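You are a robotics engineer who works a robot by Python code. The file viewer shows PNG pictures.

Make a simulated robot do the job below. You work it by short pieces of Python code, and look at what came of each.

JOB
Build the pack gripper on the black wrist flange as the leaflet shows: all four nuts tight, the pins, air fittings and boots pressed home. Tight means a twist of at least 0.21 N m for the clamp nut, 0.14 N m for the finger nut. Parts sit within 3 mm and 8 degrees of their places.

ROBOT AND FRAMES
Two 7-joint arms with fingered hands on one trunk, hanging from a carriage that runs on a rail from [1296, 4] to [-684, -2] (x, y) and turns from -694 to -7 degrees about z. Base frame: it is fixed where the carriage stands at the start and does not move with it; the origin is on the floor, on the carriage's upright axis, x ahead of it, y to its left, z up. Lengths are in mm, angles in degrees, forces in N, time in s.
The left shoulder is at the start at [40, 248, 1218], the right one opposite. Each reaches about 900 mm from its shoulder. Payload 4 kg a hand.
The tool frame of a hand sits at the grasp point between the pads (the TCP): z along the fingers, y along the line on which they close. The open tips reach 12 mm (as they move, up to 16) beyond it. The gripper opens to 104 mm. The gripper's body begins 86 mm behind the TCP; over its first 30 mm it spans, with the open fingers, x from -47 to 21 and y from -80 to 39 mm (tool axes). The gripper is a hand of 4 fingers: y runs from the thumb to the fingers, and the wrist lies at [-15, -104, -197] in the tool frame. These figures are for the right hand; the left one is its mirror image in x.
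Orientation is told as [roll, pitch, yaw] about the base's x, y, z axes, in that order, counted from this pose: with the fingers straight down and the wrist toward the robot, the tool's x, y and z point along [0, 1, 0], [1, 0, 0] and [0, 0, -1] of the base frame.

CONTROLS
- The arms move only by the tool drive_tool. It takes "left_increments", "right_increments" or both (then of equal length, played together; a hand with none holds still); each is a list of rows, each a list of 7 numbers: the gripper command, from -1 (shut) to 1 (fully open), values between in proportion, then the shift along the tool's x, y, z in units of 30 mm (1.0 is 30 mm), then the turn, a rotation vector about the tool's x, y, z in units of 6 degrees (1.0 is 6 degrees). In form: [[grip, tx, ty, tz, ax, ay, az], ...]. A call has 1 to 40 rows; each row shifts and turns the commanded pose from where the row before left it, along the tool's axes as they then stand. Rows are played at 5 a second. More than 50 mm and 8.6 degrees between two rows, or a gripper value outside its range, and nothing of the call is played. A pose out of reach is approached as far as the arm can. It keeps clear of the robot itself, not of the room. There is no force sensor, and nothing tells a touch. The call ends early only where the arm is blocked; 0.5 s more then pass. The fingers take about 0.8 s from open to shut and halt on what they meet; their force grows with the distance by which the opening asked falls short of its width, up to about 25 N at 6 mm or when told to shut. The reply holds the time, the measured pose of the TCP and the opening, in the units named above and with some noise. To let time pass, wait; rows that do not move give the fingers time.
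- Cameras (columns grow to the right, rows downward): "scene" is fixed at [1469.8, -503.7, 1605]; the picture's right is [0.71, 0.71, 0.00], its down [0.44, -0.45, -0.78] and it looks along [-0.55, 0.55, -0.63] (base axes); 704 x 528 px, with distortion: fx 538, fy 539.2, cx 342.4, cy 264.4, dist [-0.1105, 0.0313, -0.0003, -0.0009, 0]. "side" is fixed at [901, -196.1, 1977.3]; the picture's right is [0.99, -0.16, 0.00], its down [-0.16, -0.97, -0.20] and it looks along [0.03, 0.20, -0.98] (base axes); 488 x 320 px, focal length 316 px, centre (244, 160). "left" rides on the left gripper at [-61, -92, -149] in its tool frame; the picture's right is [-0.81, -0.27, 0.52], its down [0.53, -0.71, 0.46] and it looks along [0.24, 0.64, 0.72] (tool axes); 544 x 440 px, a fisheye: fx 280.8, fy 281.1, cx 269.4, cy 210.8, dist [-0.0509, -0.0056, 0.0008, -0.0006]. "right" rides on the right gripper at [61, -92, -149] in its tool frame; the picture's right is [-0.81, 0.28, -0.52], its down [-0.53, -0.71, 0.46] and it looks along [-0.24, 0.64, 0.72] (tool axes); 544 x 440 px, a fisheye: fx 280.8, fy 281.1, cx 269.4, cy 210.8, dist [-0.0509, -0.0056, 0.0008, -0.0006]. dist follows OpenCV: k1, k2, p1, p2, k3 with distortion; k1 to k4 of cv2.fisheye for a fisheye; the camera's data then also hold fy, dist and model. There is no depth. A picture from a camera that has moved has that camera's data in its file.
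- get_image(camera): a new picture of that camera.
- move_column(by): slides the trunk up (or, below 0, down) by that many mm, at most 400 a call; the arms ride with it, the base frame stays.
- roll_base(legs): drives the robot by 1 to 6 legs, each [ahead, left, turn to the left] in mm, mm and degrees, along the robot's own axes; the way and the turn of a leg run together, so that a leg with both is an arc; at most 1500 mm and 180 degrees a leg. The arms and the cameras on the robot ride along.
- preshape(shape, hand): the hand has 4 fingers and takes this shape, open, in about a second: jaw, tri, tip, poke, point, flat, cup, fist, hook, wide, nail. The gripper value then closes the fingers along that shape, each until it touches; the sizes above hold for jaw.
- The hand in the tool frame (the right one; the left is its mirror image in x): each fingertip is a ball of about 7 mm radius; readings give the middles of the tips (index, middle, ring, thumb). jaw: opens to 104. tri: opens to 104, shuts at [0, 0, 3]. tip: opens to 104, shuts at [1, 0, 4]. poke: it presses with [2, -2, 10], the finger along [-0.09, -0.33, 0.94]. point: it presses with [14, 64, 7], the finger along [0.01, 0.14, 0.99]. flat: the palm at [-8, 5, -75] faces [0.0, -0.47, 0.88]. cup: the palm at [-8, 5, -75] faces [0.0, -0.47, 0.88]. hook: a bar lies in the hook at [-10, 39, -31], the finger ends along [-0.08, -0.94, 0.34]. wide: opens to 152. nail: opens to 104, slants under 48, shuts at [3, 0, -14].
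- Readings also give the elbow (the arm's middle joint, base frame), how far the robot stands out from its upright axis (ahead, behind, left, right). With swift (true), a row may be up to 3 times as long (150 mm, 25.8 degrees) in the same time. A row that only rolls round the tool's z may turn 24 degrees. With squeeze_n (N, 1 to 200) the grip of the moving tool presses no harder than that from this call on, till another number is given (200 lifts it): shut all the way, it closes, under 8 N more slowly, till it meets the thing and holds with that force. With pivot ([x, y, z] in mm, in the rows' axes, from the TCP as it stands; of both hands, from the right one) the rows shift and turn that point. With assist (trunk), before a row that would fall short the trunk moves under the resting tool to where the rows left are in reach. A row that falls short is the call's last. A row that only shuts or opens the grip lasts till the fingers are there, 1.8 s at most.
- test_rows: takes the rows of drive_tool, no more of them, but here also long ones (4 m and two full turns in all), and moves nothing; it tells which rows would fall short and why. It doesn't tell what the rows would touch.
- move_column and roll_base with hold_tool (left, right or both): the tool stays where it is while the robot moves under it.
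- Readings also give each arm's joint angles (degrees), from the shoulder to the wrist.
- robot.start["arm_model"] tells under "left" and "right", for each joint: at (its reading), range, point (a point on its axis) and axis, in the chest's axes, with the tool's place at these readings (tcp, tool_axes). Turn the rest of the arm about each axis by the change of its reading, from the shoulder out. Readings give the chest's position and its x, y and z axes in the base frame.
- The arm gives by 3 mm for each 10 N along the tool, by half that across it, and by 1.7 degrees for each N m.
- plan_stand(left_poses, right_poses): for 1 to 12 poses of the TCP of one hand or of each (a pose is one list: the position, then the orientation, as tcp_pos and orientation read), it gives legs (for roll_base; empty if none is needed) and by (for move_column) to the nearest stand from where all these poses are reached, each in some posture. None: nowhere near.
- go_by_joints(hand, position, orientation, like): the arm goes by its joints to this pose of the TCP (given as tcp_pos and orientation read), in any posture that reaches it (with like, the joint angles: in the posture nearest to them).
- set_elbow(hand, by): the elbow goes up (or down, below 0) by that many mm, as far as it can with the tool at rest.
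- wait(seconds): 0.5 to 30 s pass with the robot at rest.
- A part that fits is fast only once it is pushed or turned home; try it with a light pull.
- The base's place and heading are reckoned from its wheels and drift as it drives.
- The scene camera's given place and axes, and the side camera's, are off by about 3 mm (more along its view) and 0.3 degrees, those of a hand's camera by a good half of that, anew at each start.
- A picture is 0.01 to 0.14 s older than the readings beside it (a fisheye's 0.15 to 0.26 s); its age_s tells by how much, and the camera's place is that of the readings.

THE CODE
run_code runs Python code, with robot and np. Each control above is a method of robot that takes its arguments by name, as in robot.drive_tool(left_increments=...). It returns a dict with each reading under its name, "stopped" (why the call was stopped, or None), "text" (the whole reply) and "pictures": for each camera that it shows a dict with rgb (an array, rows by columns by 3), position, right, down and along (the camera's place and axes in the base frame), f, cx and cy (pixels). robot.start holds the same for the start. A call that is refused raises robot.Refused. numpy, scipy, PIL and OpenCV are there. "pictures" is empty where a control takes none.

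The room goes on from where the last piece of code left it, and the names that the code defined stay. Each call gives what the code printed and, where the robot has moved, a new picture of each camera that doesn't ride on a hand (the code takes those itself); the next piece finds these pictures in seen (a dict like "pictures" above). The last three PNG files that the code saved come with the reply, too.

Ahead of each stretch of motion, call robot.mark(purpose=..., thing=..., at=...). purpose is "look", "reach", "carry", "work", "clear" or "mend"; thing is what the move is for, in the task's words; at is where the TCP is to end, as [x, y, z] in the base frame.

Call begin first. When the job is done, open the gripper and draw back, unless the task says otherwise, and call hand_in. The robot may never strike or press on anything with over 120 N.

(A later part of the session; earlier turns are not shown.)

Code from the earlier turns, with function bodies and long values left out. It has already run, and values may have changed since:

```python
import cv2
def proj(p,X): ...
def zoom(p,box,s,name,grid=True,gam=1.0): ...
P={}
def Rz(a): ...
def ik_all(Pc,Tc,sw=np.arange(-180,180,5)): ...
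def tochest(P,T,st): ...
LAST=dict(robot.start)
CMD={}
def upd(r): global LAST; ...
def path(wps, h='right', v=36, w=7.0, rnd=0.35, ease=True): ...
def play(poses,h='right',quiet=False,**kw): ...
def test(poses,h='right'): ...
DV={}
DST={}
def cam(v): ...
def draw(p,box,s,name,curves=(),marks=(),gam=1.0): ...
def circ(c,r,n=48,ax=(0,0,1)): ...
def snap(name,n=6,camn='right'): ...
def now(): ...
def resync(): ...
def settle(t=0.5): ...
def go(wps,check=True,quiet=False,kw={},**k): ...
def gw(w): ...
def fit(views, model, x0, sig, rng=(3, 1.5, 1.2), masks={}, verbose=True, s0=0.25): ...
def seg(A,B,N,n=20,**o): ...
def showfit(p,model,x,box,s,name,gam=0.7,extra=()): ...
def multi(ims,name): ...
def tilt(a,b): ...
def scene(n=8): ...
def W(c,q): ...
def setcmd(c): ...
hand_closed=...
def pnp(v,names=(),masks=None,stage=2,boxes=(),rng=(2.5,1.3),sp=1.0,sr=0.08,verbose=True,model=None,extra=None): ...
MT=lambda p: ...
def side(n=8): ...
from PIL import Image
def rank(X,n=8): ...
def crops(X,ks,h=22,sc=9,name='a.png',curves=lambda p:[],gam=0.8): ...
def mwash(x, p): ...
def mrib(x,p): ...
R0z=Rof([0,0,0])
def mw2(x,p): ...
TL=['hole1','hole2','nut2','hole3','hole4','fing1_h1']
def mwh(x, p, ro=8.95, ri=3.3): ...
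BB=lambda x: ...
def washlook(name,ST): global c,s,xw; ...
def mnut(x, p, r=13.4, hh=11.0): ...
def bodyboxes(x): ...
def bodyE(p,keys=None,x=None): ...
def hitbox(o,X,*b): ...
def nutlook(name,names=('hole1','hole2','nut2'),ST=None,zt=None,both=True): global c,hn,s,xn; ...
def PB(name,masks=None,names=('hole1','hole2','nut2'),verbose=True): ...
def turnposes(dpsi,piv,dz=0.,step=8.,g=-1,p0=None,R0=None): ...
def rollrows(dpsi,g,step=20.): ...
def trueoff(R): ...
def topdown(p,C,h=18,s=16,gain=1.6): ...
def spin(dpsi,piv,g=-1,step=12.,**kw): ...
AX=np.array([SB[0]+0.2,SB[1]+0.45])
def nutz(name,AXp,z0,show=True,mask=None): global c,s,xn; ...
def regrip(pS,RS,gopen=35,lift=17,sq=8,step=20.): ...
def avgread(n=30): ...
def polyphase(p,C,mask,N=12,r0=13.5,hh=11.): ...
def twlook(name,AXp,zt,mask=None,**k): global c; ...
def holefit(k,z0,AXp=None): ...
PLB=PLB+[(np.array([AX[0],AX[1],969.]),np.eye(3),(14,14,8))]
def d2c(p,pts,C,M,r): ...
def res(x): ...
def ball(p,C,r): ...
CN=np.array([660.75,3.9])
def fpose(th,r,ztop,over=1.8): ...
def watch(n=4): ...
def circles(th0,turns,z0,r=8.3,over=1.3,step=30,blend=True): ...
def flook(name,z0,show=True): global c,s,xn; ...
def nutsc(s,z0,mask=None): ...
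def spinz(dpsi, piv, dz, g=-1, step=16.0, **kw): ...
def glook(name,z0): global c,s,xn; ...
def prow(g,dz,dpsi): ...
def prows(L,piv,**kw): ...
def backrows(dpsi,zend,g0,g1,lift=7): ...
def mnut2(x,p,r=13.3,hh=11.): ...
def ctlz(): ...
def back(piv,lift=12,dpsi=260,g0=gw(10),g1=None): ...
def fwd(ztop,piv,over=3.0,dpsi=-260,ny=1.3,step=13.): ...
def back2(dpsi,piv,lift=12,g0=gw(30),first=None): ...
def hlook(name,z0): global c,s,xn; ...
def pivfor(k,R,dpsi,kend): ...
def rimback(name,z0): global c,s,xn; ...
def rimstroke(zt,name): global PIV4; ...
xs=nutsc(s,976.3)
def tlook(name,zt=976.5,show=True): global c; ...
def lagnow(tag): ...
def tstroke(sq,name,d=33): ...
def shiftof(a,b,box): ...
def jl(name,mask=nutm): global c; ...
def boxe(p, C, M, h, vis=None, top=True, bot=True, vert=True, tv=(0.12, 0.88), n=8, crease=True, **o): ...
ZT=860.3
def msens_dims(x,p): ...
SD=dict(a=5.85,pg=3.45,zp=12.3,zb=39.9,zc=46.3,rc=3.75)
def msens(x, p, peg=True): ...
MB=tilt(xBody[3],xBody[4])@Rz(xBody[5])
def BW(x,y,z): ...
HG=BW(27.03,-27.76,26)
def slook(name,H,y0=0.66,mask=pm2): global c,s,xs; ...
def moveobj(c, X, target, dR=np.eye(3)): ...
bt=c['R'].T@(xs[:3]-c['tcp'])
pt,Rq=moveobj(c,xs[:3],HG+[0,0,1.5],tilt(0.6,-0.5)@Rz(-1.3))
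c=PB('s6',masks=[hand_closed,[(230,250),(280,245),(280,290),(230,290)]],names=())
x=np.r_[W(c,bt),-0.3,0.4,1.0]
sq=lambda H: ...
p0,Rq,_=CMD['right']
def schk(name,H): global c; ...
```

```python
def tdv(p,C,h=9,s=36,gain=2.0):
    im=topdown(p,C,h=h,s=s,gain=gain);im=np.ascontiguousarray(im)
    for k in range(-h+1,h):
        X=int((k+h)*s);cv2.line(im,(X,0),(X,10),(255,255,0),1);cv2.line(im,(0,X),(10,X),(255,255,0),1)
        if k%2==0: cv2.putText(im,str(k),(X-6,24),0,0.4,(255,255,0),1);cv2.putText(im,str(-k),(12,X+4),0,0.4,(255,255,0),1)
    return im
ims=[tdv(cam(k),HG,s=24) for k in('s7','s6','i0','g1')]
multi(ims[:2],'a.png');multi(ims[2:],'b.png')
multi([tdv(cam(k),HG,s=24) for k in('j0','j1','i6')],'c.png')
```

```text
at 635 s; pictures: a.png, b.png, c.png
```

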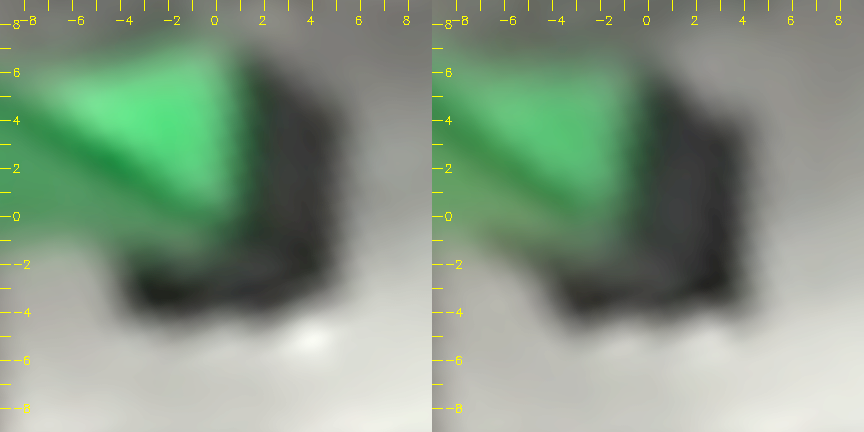

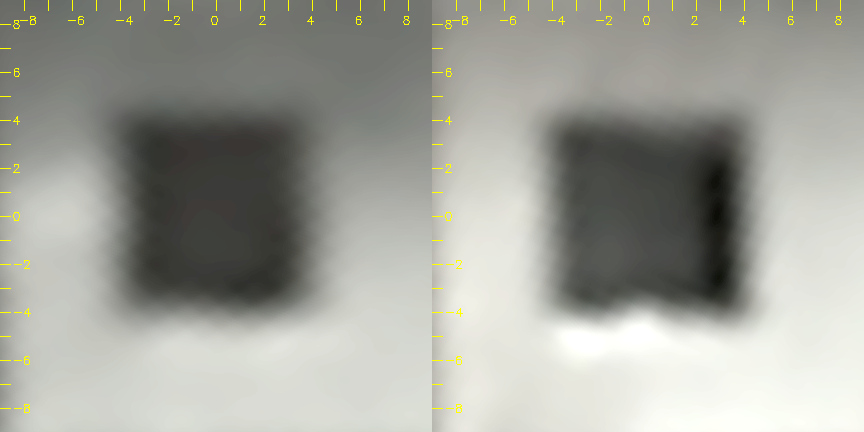

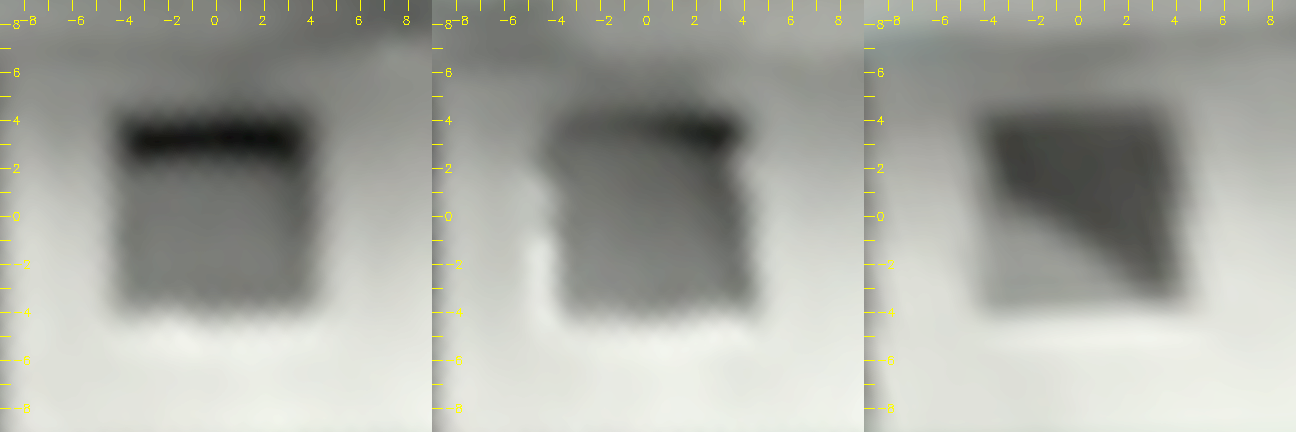

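```python
pm3=[(262,228),(283,205),(320,205),(320,330),(238,330),(244,292),(247,274),(252,266),(262,263),(283,259),(283,245),(268,246),(256,248)]
def msens2(x,p):
    return msens(x,p,peg=False)
s=scene(16);msens.c0=HG+[0,0,25];msens.y0=0.66
SD['pg']=3.7
x7=fit([c,s],msens2,[HG[0]+1.6,HG[1]+0.9,HG[2],0,-4,1],[.3,.3,0.1,3,3,4],masks={0:[pm3],1:[[(254.5,198),(262,198),(260,211),(255,212)]]},rng=(3,2,1.2))
im7=showfit(c,msens,x7,(226,240,284,292),11,'a.png',gam=0.5)
robot.mark(purpose='mend',thing='green sensor',at=[float(v) for v in CMD['right'][0]+[-1.5,-0.9,4]])
p0,Rq,_=CMD['right'];play([(p0+[0,0,3],Rq,-1.),(p0+[-0.9,-0.7,5],Rq,-1.)],quiet=True);settle(0.8)
snap('s8',8);s=scene(16);c=PB('s8',masks=[hand_closed,[(230,250),(280,245),(280,290),(230,290)]],names=(),verbose=False)
print('hand moved',c['tcp']-cam('s7')['tcp'],LAST['right_fingertips'][0],LAST['right_fingertips'][3],now()[0]-ctlz())
x8=fit([c,s],msens2,[HG[0]+.5,HG[1],HG[2]+2,*x7[3:]],[2,2,0.5,3,3,4],masks={0:[pm3],1:[[(254.5,198),(262,198),(260,211),(255,212)]]},rng=(3,2,1.2));print(x8[:3]-HG)
us=proj(s,HG+[0,0,16])[0].astype(int)
multi([im7,showfit(c,msens,x8,(226,240,284,292),11,'a.png',gam=0.5)],'a.png')
multi([tdv(c,HG,s=30),showfit(s,msens,x8,(us[0]-18,us[1]-19,us[0]+18,us[1]+19),15,'b.png',extra=[(sq(HG),(0,255,255))])],'b.png')
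```

```text
fit [689.94  28.98 976.4    0.93  -4.66   3.94] sd [0.23 0.2  0.1  0.33 0.4  1.19] n [2, 6, 6, 1, 3, 6, 0, 4, 7, 17, 1, 0, 8, 2, 8, 8, 2, 8, 3, 15] med|r| [0.85, 0.19, 0.31, 0.74, 0.09, 0.64, None, 0.09, 0.34, 0.34, 1.12, None, 0.05, 1.2, 0.1, 0.35, 0.38, 0.22, 0.46, 0.76]
hand moved [ 0.45 -0.97  2.94] [1.2, 9.8, 4.1] [0.8, -9.2, 1.4] [ 0.89  0.04 -0.14]
fit [689.77  28.37 978.35   1.5   -2.98   3.46] sd [0.36 0.31 0.37 0.45 0.54 1.12] n [2, 5, 5, 0, 4, 5, 0, 5, 8, 16, 0, 2, 8, 2, 8, 8, 1, 7, 7, 9] med|r| [0.53, 1.0, 0.36, None, 0.06, 0.37, None, 0.07, 0.14, 0.83, None, 0.72, 0.12, 0.76, 0.14, 0.09, 0.7, 0.14, 0.45, 0.25]
[1.54 0.29 1.96]
at 637 s; pictures: scene, side, a.png, b.png
```

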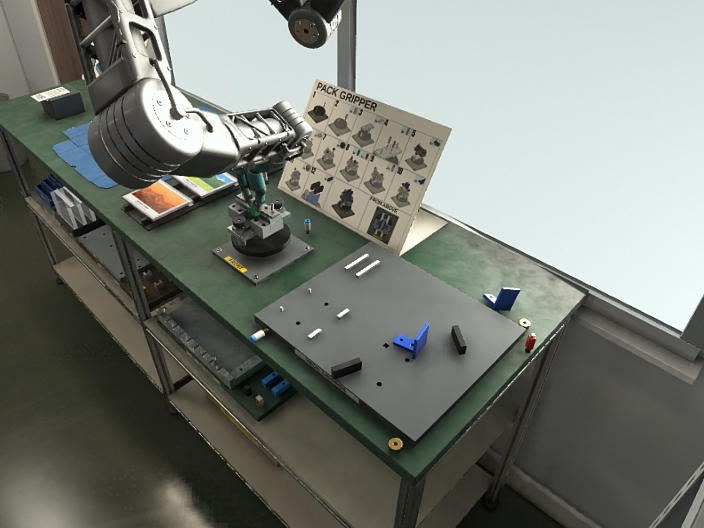

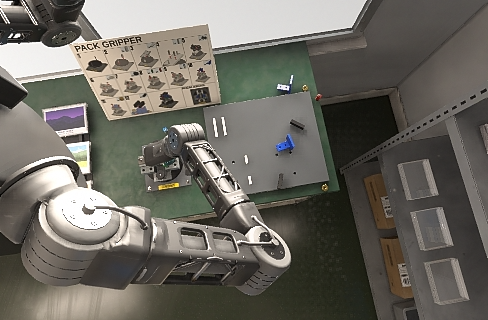

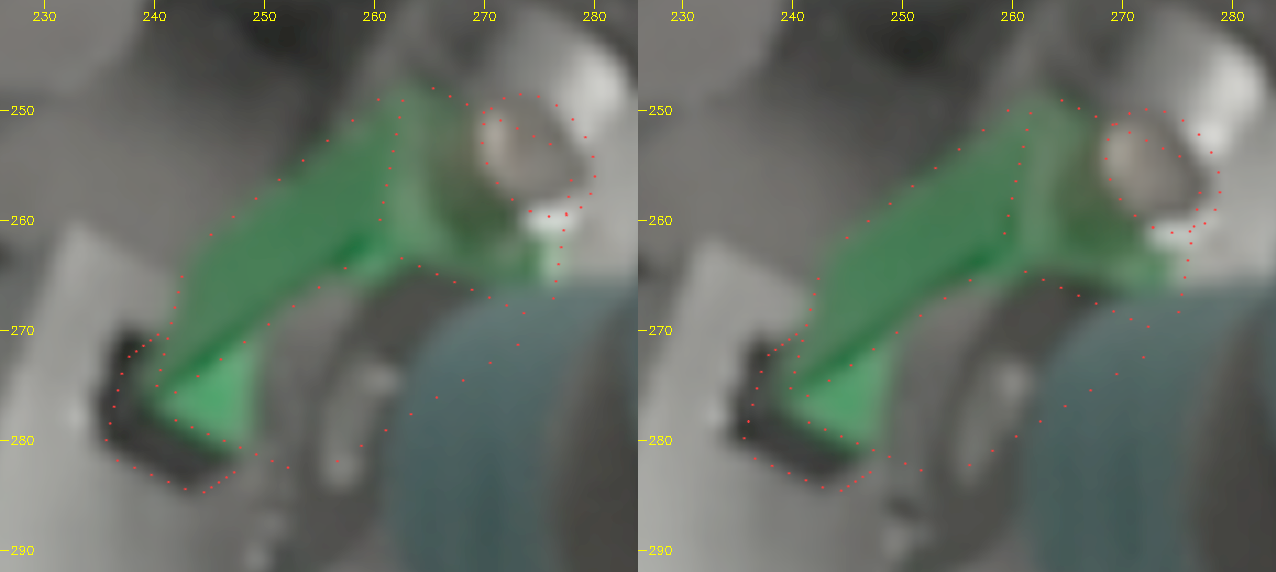

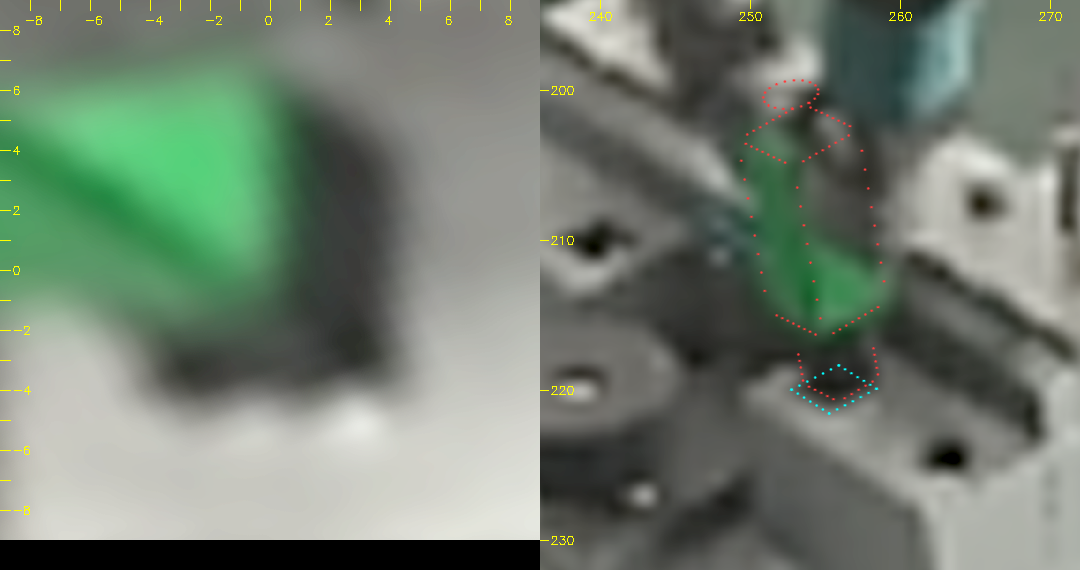

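```python
setcmd(c);bt=c['R'].T@(x8[:3]-c['tcp']);Ms=c['R'].T@tilt(x8[3],x8[4])@Rz(x8[5])
pt,Rq=moveobj(c,x8[:3],HG+[0,0,1.3],Rz(-2.0)@tilt(-1.2,2.7))
robot.mark(purpose='carry',thing='green sensor',at=[float(v) for v in pt])
ps=path([(pt,Rq,-1.)],v=3,w=2);play(ps,quiet=True);settle(0.8)
def xof(c,bt,Ms):
    M=c['R']@Ms;a=M[:,2];t=[-np.degrees(a[1]),np.degrees(a[0])];y=np.degrees(np.arctan2(*(tilt(*t).T@M)[1::-1,0]));return np.r_[W(c,bt),t,y]
def slook2(name,H,sm=[(254.5,198),(262,198),(260,211),(255,212)]):
    global c,s,xs
    snap(name,8);s=scene(16);c=PB(name,masks=[hand_closed,[(230,250),(280,245),(280,290),(230,290)]],names=(),verbose=False)
    x0=xof(c,bt,Ms);print('pred',x0[:3]-H,x0[3:],'give',c['tcp']-CMD['right'][0],'read-ctl',now()[0]-ctlz(),LAST['right_fingertips'][0],LAST['right_fingertips'][3])
    xs=fit([c,s],msens2,x0,[1,1,0.5,2,2,3],masks={0:[pm3],1:[sm]},rng=(2,1.5,1.2),verbose=False);print('fit ',xs[:3]-H,xs[3:])
    us=proj(s,H+[0,0,16])[0].astype(int)
    multi([showfit(c,msens,xs,(226,240,284,292),8,'a.png',gam=0.5),tdv(c,H,s=24),showfit(s,msens,xs,(us[0]-14,us[1]-17,us[0]+14,us[1]+15),13,'a.png',extra=[(sq(H),(0,255,255))])],'a.png')
slook2('s9',HG)
```

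```text
pred [-0.53  0.45  2.1 ] [ 0.26 -0.47  1.54] give [-0.63  0.47  0.79] read-ctl [-0.97  0.44  0.73] [1.2, 9.8, 4.1] [0.8, -9.2, 1.4]
fit  [-0.54  0.26  2.08] [ 0.06 -0.42  1.65]
at 639 s; pictures: scene, side, a.png
```

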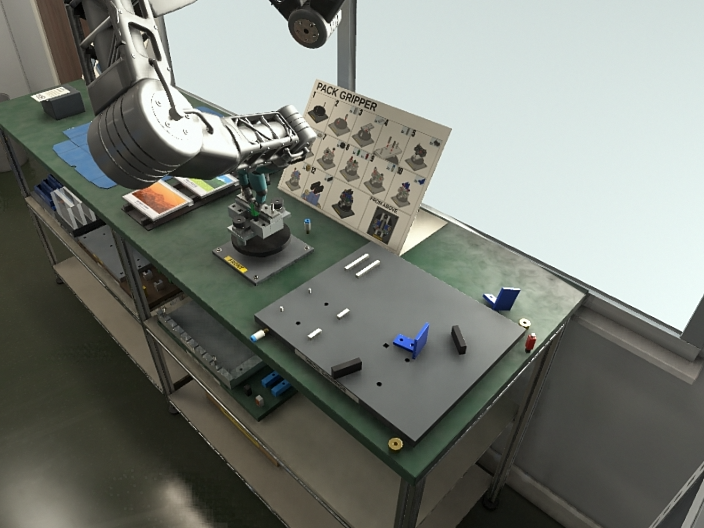

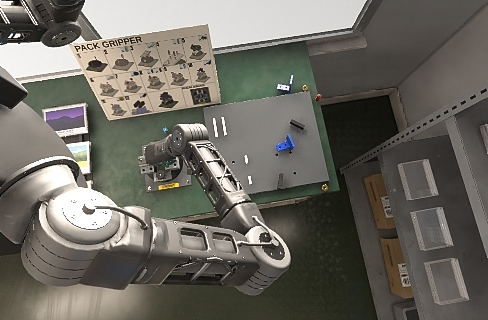

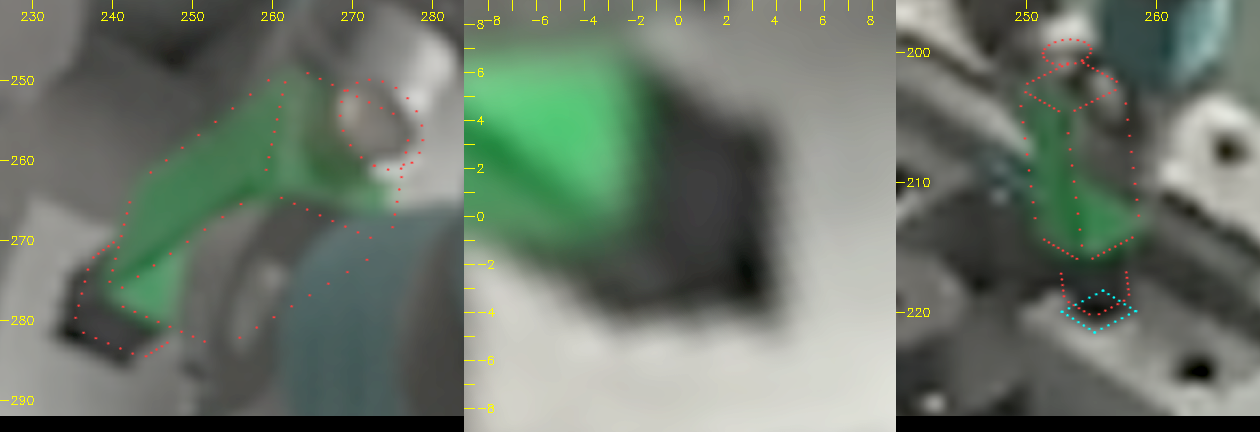

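```python
setcmd(c);p0,Rq,_=CMD['right']
play([(p0+[0.45,-0.35,-1.2],Rq,-1.),(p0+[0.45,-0.35,-2.8],Rq,-1.),(p0+[0.45,-0.35,-4.2],Rq,-1.)],quiet=True);settle(0.8)
slook2('s10',HG)
```

```text
pred [ 0.55 -0.38 -2.47] [ 0.25 -0.32  1.55] give [ 0.72 -0.47 -0.36] read-ctl [ 0.69 -0.55  0.96] [0.3, 8.8, 2.8] [1.2, -8.4, 2.2]
fit  [ 0.41 -0.19 -2.41] [1.02 0.09 2.37]
at 640 s; pictures: scene, side, a.png
```

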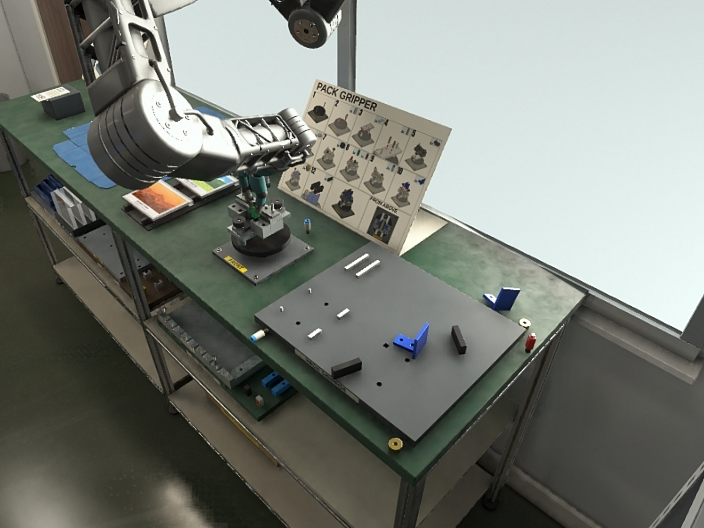

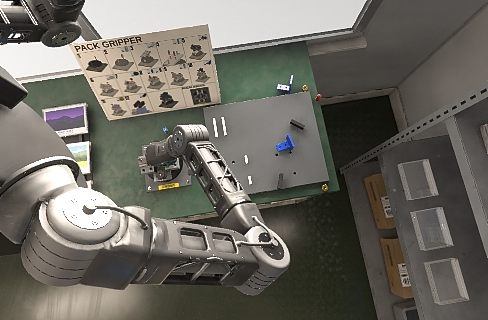

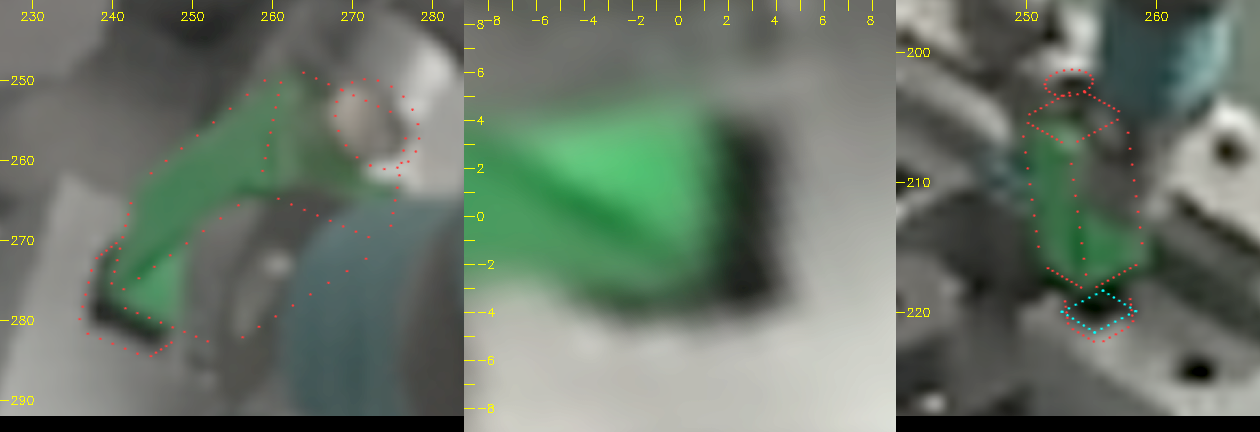

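```python
p0,Rq,_=CMD['right']
play([(p0+[-0.15,0.1,z],Rq,-1.) for z in(-2.5,-5.5,-8,-9.5,-10.4)],quiet=True);settle(0.8)
slook2('s11',HG)
```

```text
pred [ -0.13  -0.05 -12.43] [ 0.21 -0.37  1.6 ] give [ 0.15 -0.22  0.08] read-ctl [-0.54  0.39  0.79] [1.2, 8.2, 3.2] [1.2, -8.4, 2.2]
fit  [ -0.64   0.16 -12.22] [0.14 0.71 2.28]
at 642 s; pictures: scene, side, a.png
```

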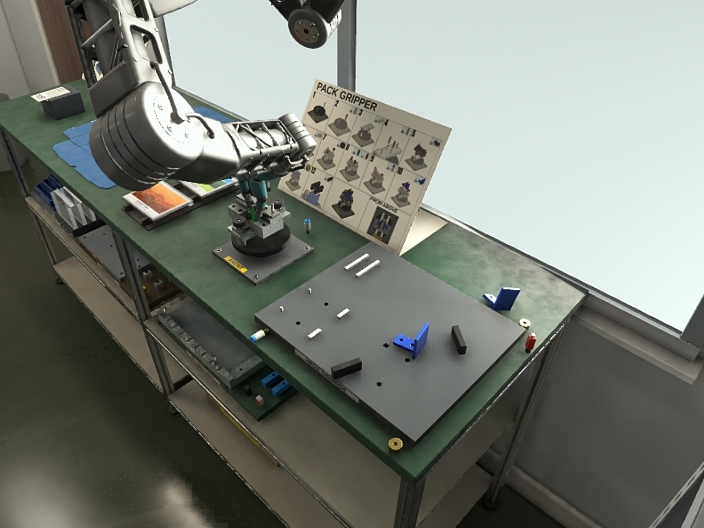

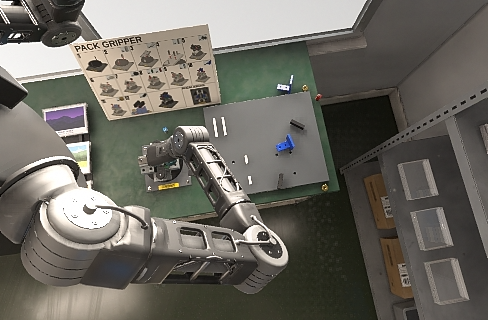

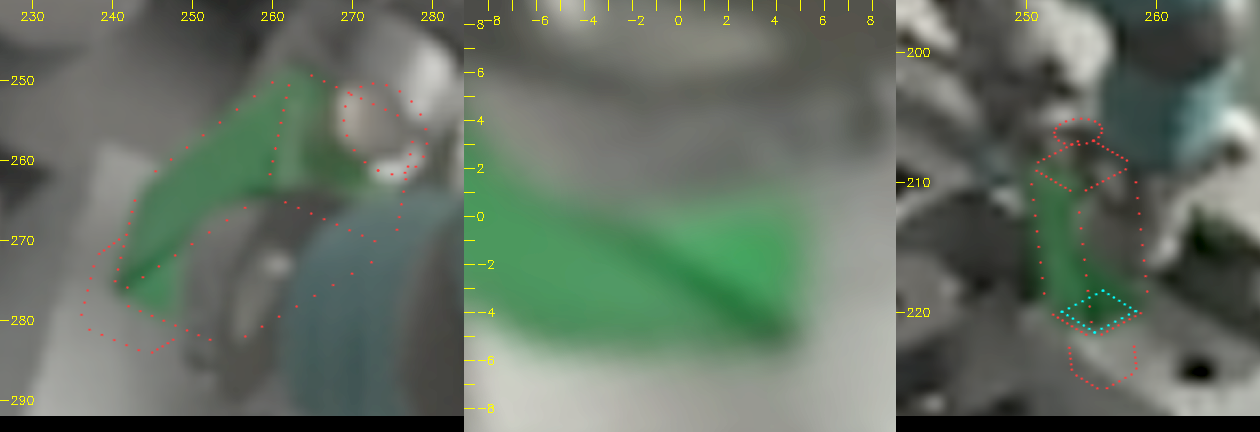

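```python
def psirange(P_,st,psis=range(-180,360,15),mg=8):
    out=[]
    for psi in psis:
        if psi<-60 or psi>300: continue
        o=ik_all(*tochest(np.array(P_,float),Rz(psi)@R0z,st))
        out.append('#' if o is not None and len(o) and (o[:,10]>mg).any() and o[0,3]>25 else '+' if o is not None and len(o) else '.')
    return ''.join(out)
print(' '*22+''.join({-60:'-',0:'0',90:'9',180:'8',270:'7'}.get(p,' ') for p in range(-60,301,15)))
T_={'flange':(660,40,1000),'flangeHi':(660,55,1080),'red':(1247,215,896),'fit1':(675,182,890),'fit2':(863,-115,870),'fing1':(1100,60,910),'fing2':(1150,272,895),'brass1':(1202,-113,868),'brass2':(1208,266,868),'boot1':(1065,-68,895),'boot2':(1143,125,895)}
for st in ((700,37.3,1540),(780,37.3,1540),(860,37.3,1540),(720,37.3,1490)):
    print(st)
    for k,v in T_.items(): print('  %-20s'%k+psirange(v,st))
```

```text
-   0     9     8     7  
(700, 37.3, 1540)
  flange              +#######################+
  flangeHi            ++#####################++
  red                 ..+#########.............
  fit1                ....++#############+.....
  fit2                #########################
  fing1               #########################
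  fing2               ...##########............
  brass1              #########################
  brass2              ....+#####+..............
  boot1               #########################
  boot2               #########################
(780, 37.3, 1540)
  flange              ++####################+++
  flangeHi            +++##################++.+
  red                 .#############...........
  fit1                ......++#########++......
  fit2                #########################
  fing1               #########################
  fing2               ..#############..........
  brass1              #########################
  brass2              ...##########............
  boot1               #########################
  boot2               #########################
(860, 37.3, 1540)
  flange              ...++################++..
  flangeHi            ...++###############++...
  red                 ################+.......#
  fit1                .........+######+........
  fit2                #########################
  fing1               #########################
  fing2               ..+#############+........
  brass1              #########################
  brass2              ..+###########+..........
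  boot1               #########################
  boot2               #########################
(720, 37.3, 1490)
  flange              +######################++
  flangeHi            +++###################+++
  red                 +#############..........+
  fit1                ....+##############++....
  fit2                #########################
  fing1               #########################
  fing2               .##############..........
  brass1              #########################
  brass2              ..###########............
  boot1               #########################
  boot2               #########################
at 642 s; pictures: none, as the robot has not moved
```

```python
p0,Rq,_=CMD['right'];pd=p0+[0,0,-1.3]
robot.mark(purpose='clear',thing='green sensor',at=[float(v) for v in pd+[0,0,60]])
play([(pd,Rq,-1.),(pd,Rq,gw(24))]+[(pd+[0,0,z],Rq,gw(28)) for z in (4,14,30,48,60)],quiet=True);settle(0.8)
snap('s12',8);s=scene(16);c=PB('s12',masks=[hand_closed,[(190,260),(250,255),(250,310),(190,310)]],names=(),verbose=False)
xs=fit([c,s],msens2,[*(HG-[0,0,12.3]),0,0,0.7],[1,1,1.5,2,2,3],rng=(2.5,1.5,1.2),verbose=False);print('green',xs[:3]-HG,xs[3:]);xGreen=xs.copy()
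u=proj(c,HG+[0,0,16])[0].astype(int);us=proj(s,HG+[0,0,16])[0].astype(int)
multi([showfit(c,msens2,xs,(u[0]-35,u[1]-35,u[0]+35,u[1]+35),9,'a.png',gam=0.6),showfit(s,msens2,xs,(us[0]-20,us[1]-21,us[0]+20,us[1]+21),15,'a.png')],'a.png')
R0_=np.array([1247,215,885.]);rk=rank(R0_,10)
for r_ in rk: print(r_)
crops(R0_,[r_[1] for r_ in rk[:6]]+[s,side(8)],h=20,sc=7,name='b.png',gam=0.7)
```

```text
green [ -0.75   0.12 -12.31] [-0.08  0.61  1.05]
(421, 'b1', array([386., 331.]), array([-155.,   35.]))
(441, 'w2', array([218.,  22.]), array([-162.,   20.]))
(446, 'w3', array([214.,  30.]), array([-162.,   22.]))
(456, 'w1', array([205.,  45.]), array([-162.,   26.]))
(466, 'w6', array([338.,  76.]), array([-159.,   17.]))
(466, 'w7', array([338.,  76.]), array([-159.,   17.]))
(469, 'w5', array([336.,  79.]), array([-159.,   17.]))
(475, 'w8', array([328.,  87.]), array([-159.,   20.]))
(480, 'w4', array([324.,  92.]), array([-159.,   21.]))
(494, 'p2', array([301.,  56.]), array([179.,  19.]))
at 646 s; pictures: scene, side, a.png, b.png
```

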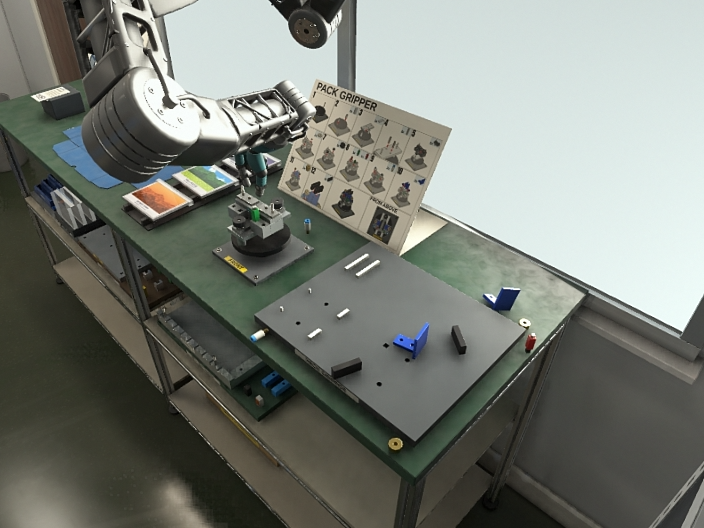

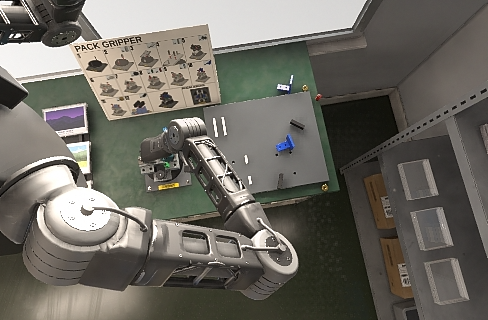

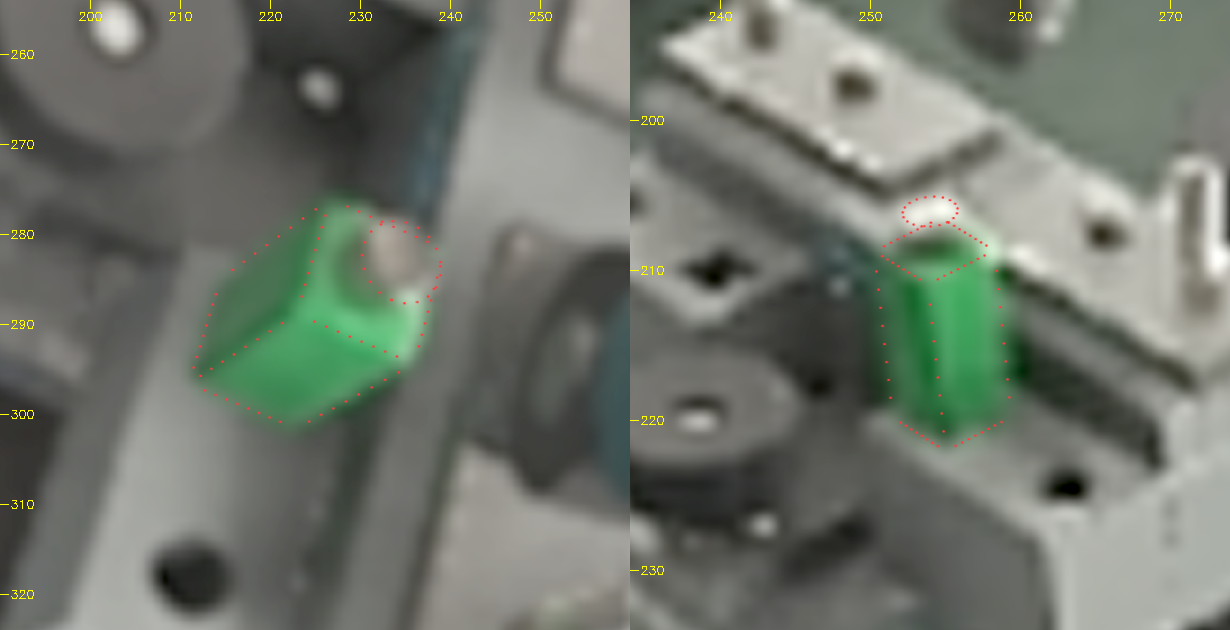

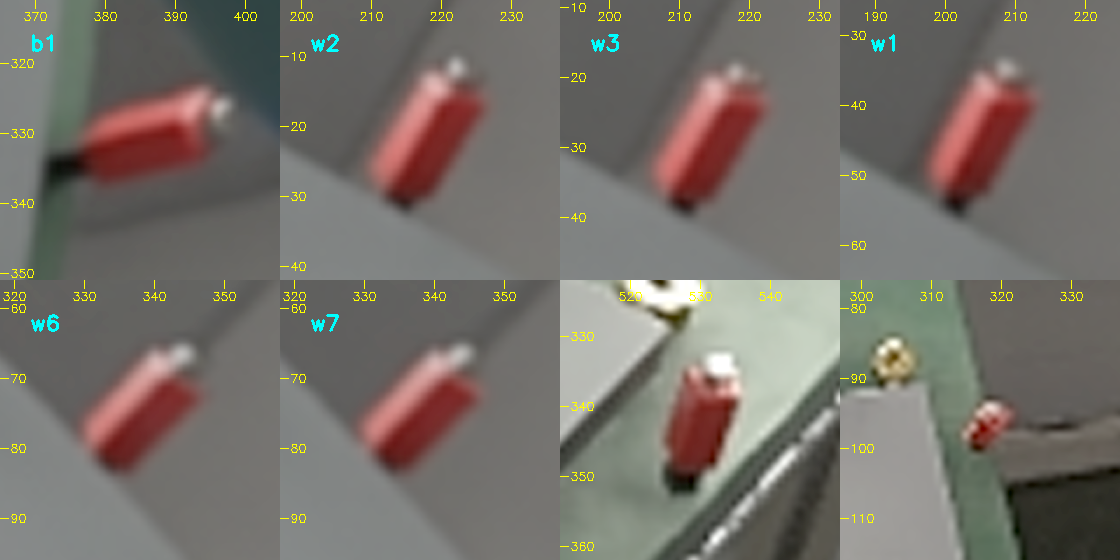

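```python
ks=[k for k in ['b1','w2','w3','w1','w6','w8','w4','p2'] if k in DV];print(ks)
s=scene(16);best=[]
for y0 in (50,60,70):
    msens.y0=y0;msens.c0=R0_
    x=fit([cam(k) for k in ks]+[s],msens2,[1247,215,ZT,0,0,y0],[4,4,0.3,.1,.1,10],rng=(3,2,1.2),verbose=False);print(x);best.append(x)
xR=best[1]
crops(R0_,ks[:6]+[s],h=20,sc=7,name='b.png',gam=0.7,curves=lambda p:[q[0] for q in msens2(xR,p)])
print(P.keys())
```

```text
['b1', 'w2', 'w3', 'w1', 'w6', 'w8', 'w4', 'p2']
[1246.51  215.14  860.32    0.02   -0.01   47.58]
[1246.51  215.16  860.33    0.02   -0.01   48.  ]
[1246.52  215.16  860.33    0.02   -0.01   48.37]
dict_keys(['studF_top', 'studB_top', 'studF_base', 'studB_base', 'spacer1_top', 'spacer2_top', 'nut1', 'nut2', 'plate_h1', 'plate_h2', 'plate_h3', 'plate_h4', 'tray_c1', 'tray_c2', 'tray_c3', 'wash1', 'wash2', 'pin1', 'pin2', 'peg1', 'peg2', 'air1_top', 'air2_mid', 'green_top', 'red_top', 'brass1', 'brass2', 'body_tabF', 'body_tabB', 'body_h1', 'body_h2', 'body_h3', 'body_h4', 'fing1_h1', 'hole1', 'hole2', 'hole3', 'hole4', 'hole5', 'base_c1', 'base_c2', 'fing1_h2', 'fing2_h1', 'fing2_h2'])
at 646 s; pictures: b.png
```

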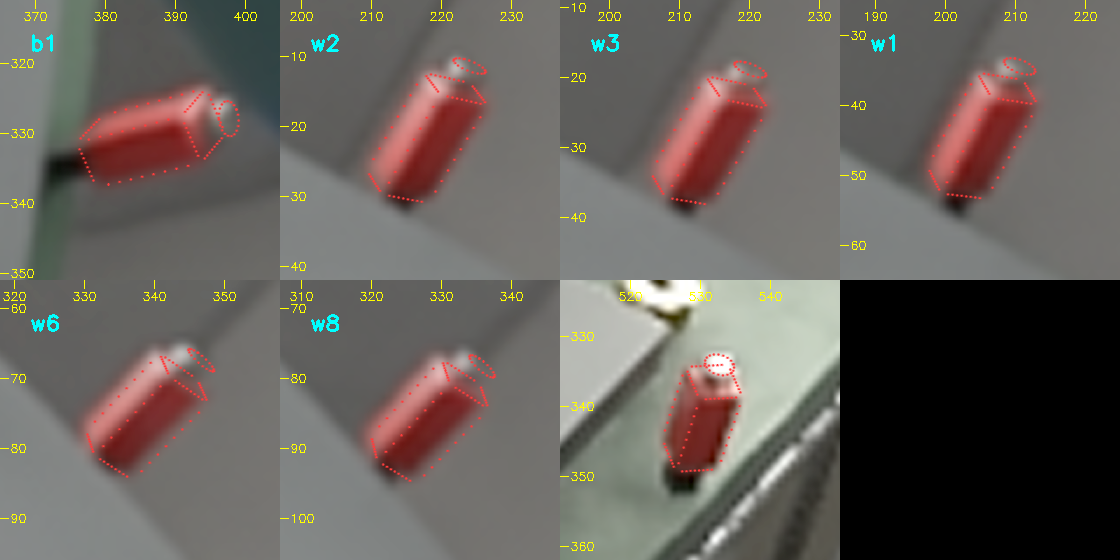

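```python
print(DST)
robot.mark(purpose='reach',thing='red sensor',at=[1246.,215.,896.])
h=np.radians(37.3);d=260.
r=upd(robot.roll_base(legs=[[float(d*np.cos(h)),float(-d*np.sin(h)),0.]]));print(r['text'])
STAND=2;resync();CMD['right'][2]=gw(28)
Rp=Rz(48)@R0z;RS=xR[:2].copy()
ps=path([(np.array([1100,110,1040.]),Rz(110)@R0z,gw(30)),(np.r_[RS,945.],Rp,gw(30))],v=36,w=8);print(len(ps));test(ps)
```

```text
{0: array([ 0.83, -1.78, -0.07])}
clock: 647.6
left_tcp_pos: [1141.3, 403.9, 1490.0]
left_orientation: [8.1, -35.5, 18.4]
left_grip_width: 103.5
left_shape: jaw
left_fingertips: [[-6.3, 57.7, 2.9], [11.0, 58.3, 4.9], [27.2, 60.3, 0.1], [0.3, -58.9, 2.2]]
left_joint angles: [33.6, 6.5, -23.4, 129.7, 1.2, -86.9, 11.3]
left_elbow: [778.4, 364.4, 1287.6]
right_tcp_pos: [946.2, 32.6, 1055.9]
right_orientation: [0.7, -2.3, 175.6]
right_grip_width: 25.7
right_shape: tip
right_fingertips: [[0.0, 20.4, 3.7], [-9.4, -4.4, -47.7], [-24.7, -6.9, -55.6], [-0.1, -21.7, 3.1]]
right_joint angles: [37.7, 50.8, -89.5, 122.1, 79.1, -60.8, -75.4]
right_elbow: [1182.1, -269.1, 1361.5]
trunk travel left (down, up): [-662.0, 101.0]
robot x, y, heading: [749.5, 4.1, 37.5]
stands out: [618.0, 94.0, 341.0, 546.0]
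chest position: [750.6, 1.8, 1541.0]
chest axes: [[0.7946, 0.6072, 0.0], [-0.6072, 0.7946, -0.0001], [-0.0001, 0.0001, 1.0]]
17
every row is in reach
right fingertips at the last pose, as now bent (base frame): [[1260.0, 231.0, 941.0], [1250.0, 207.0, 993.0], [1260.0, 194.0, 1001.0], [1231.0, 199.0, 942.0]]
at 648 s; pictures: scene, side
```

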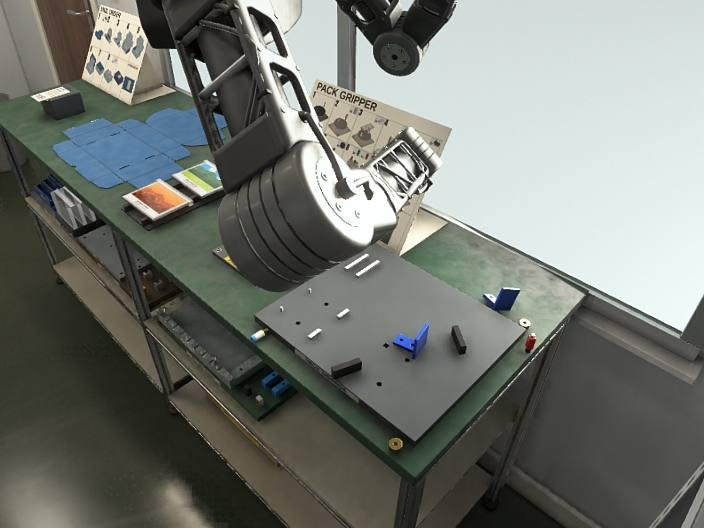

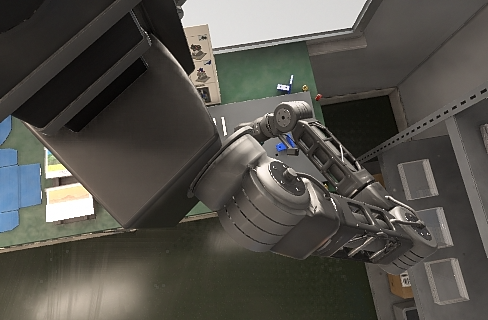

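```python
settle();p=snap('t0',8)
pnp('t0',[],masks=[hand_closed],boxes=PLB,rng=(8,5,3,1.5),sp=6,sr=0.4)
c=PB('t0',masks=[hand_closed],names=('hole1','hole2')) if np.abs(DV['t0'][:3]).max()<4 else cam('t0')
print(DV['t0'])
Image.fromarray(cv2.resize(p['rgb'],None,fx=2,fy=2,interpolation=cv2.INTER_CUBIC)).save('b.png')
draw(c,(0,0,544,440),2,'b.png',[q[0] for q in bodyE(c)] if False else [circ(P['hole1'],3,12),circ(P['hole2'],3,12),circ(np.r_[CN,976.3],13.3,24),circ(np.r_[AX,976.1],13.3,24)]);
```

```text
t0 dv [-8.53 -0.71 -5.95 -0.05  0.12 -0.08] sd [1.5  1.36 2.12] edges 127 0.13 pts {} tcp [ 939.14   30.68 1050.47] rpy [  0.87  -2.28 175.57]
[-8.53 -0.71 -5.95 -0.05  0.12 -0.08]
at 648 s; pictures: scene, side, b.png
```

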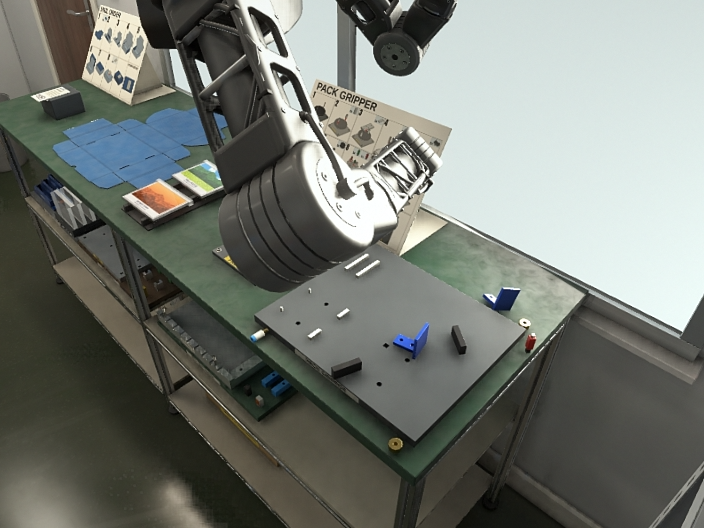

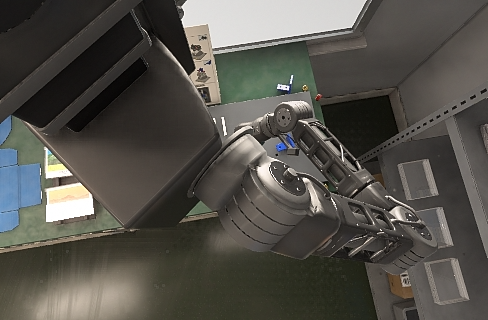

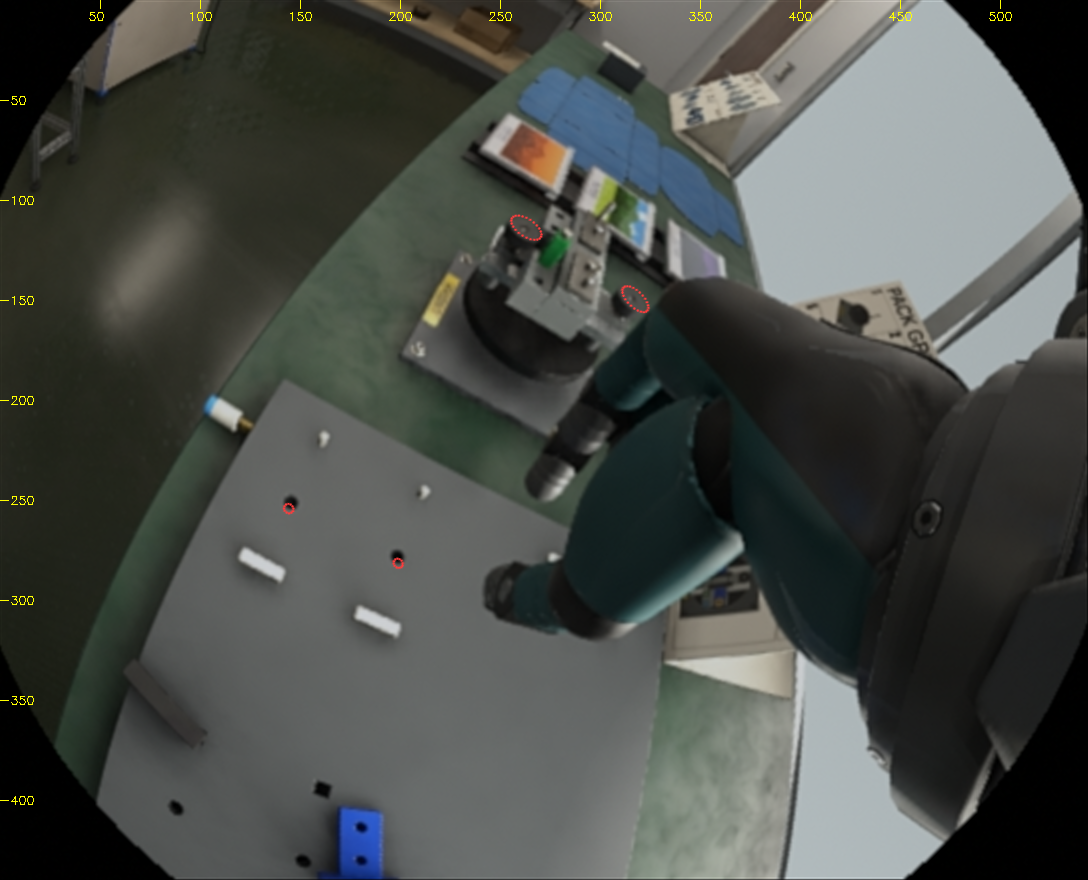

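```python
c=pnp('t0',TL,masks=[hand_closed],boxes=PLB,extra=MT,rng=(4,2.5,1.3),sp=3,sr=0.2,init=[-3,0,-1,0,0,0]);print(DV['t0'])
draw(c,(0,100,400,440),2.5,'b.png',[circ(P[k],3,12) for k in TL]+[circ(np.r_[CN,976.3],13.3,24),circ(np.r_[AX,976.1],13.3,24)]);
```

```text
t0 dv [-2.47 -0.39 -0.59 -0.12  0.11 -0.02] sd [0.29 0.29 0.2 ] edges 212 0.17 pts {'hole1': (0.1, 0.4), 'hole2': (0.4, 0.2), 'hole3': (0.0, 0.0), 'hole4': (-0.0, -0.0), 'fing1_h1': (0.0, -0.1)} tcp [ 945.2    31.   1055.84] rpy [  0.95  -2.26 175.63]
[-2.47 -0.39 -0.59 -0.12  0.11 -0.02]
at 648 s; pictures: b.png
```

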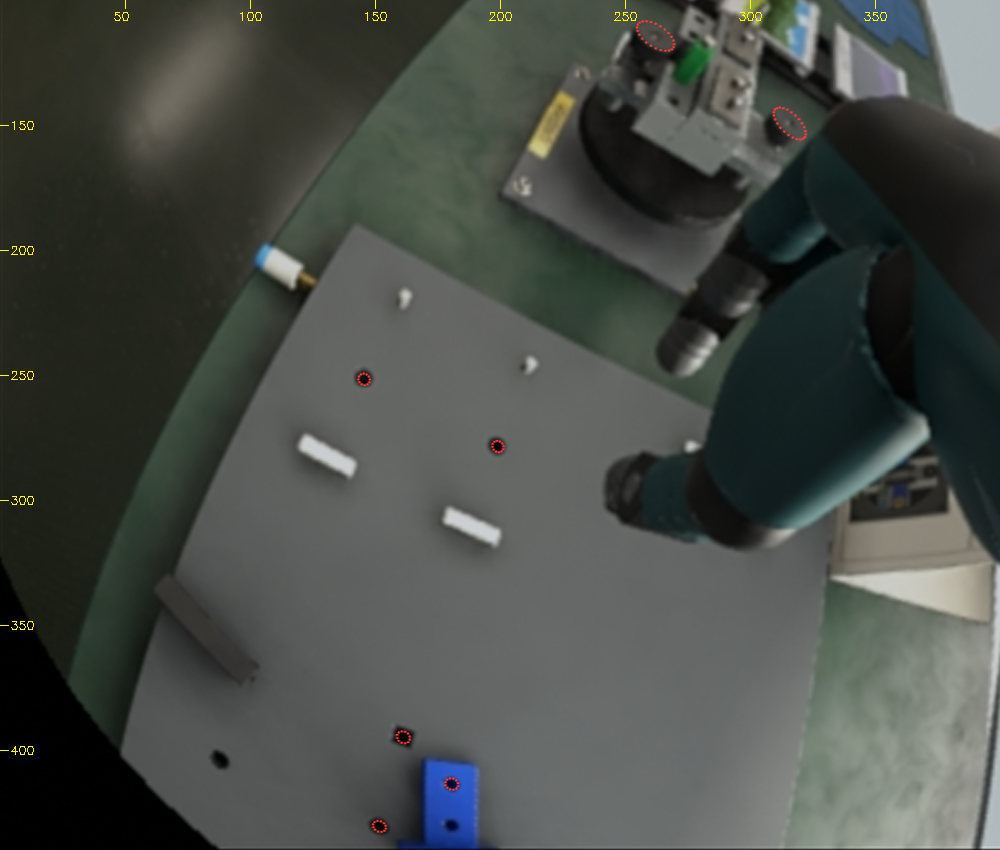

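```python
setcmd(c)
go([(np.array([1100,110,1030.]),Rz(110)@R0z,gw(30)),(np.r_[RS,940.],Rp,gw(32))],v=36,w=8);settle(0.8)
p=snap('t1',8);print(LAST['right_elbow'])
Image.fromarray(cv2.resize(p['rgb'],None,fx=2,fy=2,interpolation=cv2.INTER_CUBIC)).save('b.png')
```

```text
t 651.9 tcp [1248.82  217.99  941.32] rpy [ 0.4  -0.15 47.69] err [2.31 2.83 1.32] [ 0.38  0.19 -0.31] w 29.1 q [17.6, 23.6, -48.2, 78.3, 6.4, -43.3, 39.8] Lelb [777.6, 367.6, 1283.0] chest z 1540.6
  tips [[-0.1, 24.0, 3.7], [-9.4, -4.4, -47.7], [-24.7, -6.9, -55.6], [0.0, -24.1, 3.0]]
[1089.0, -189.2, 1253.2]
at 653 s; pictures: scene, side, b.png
```

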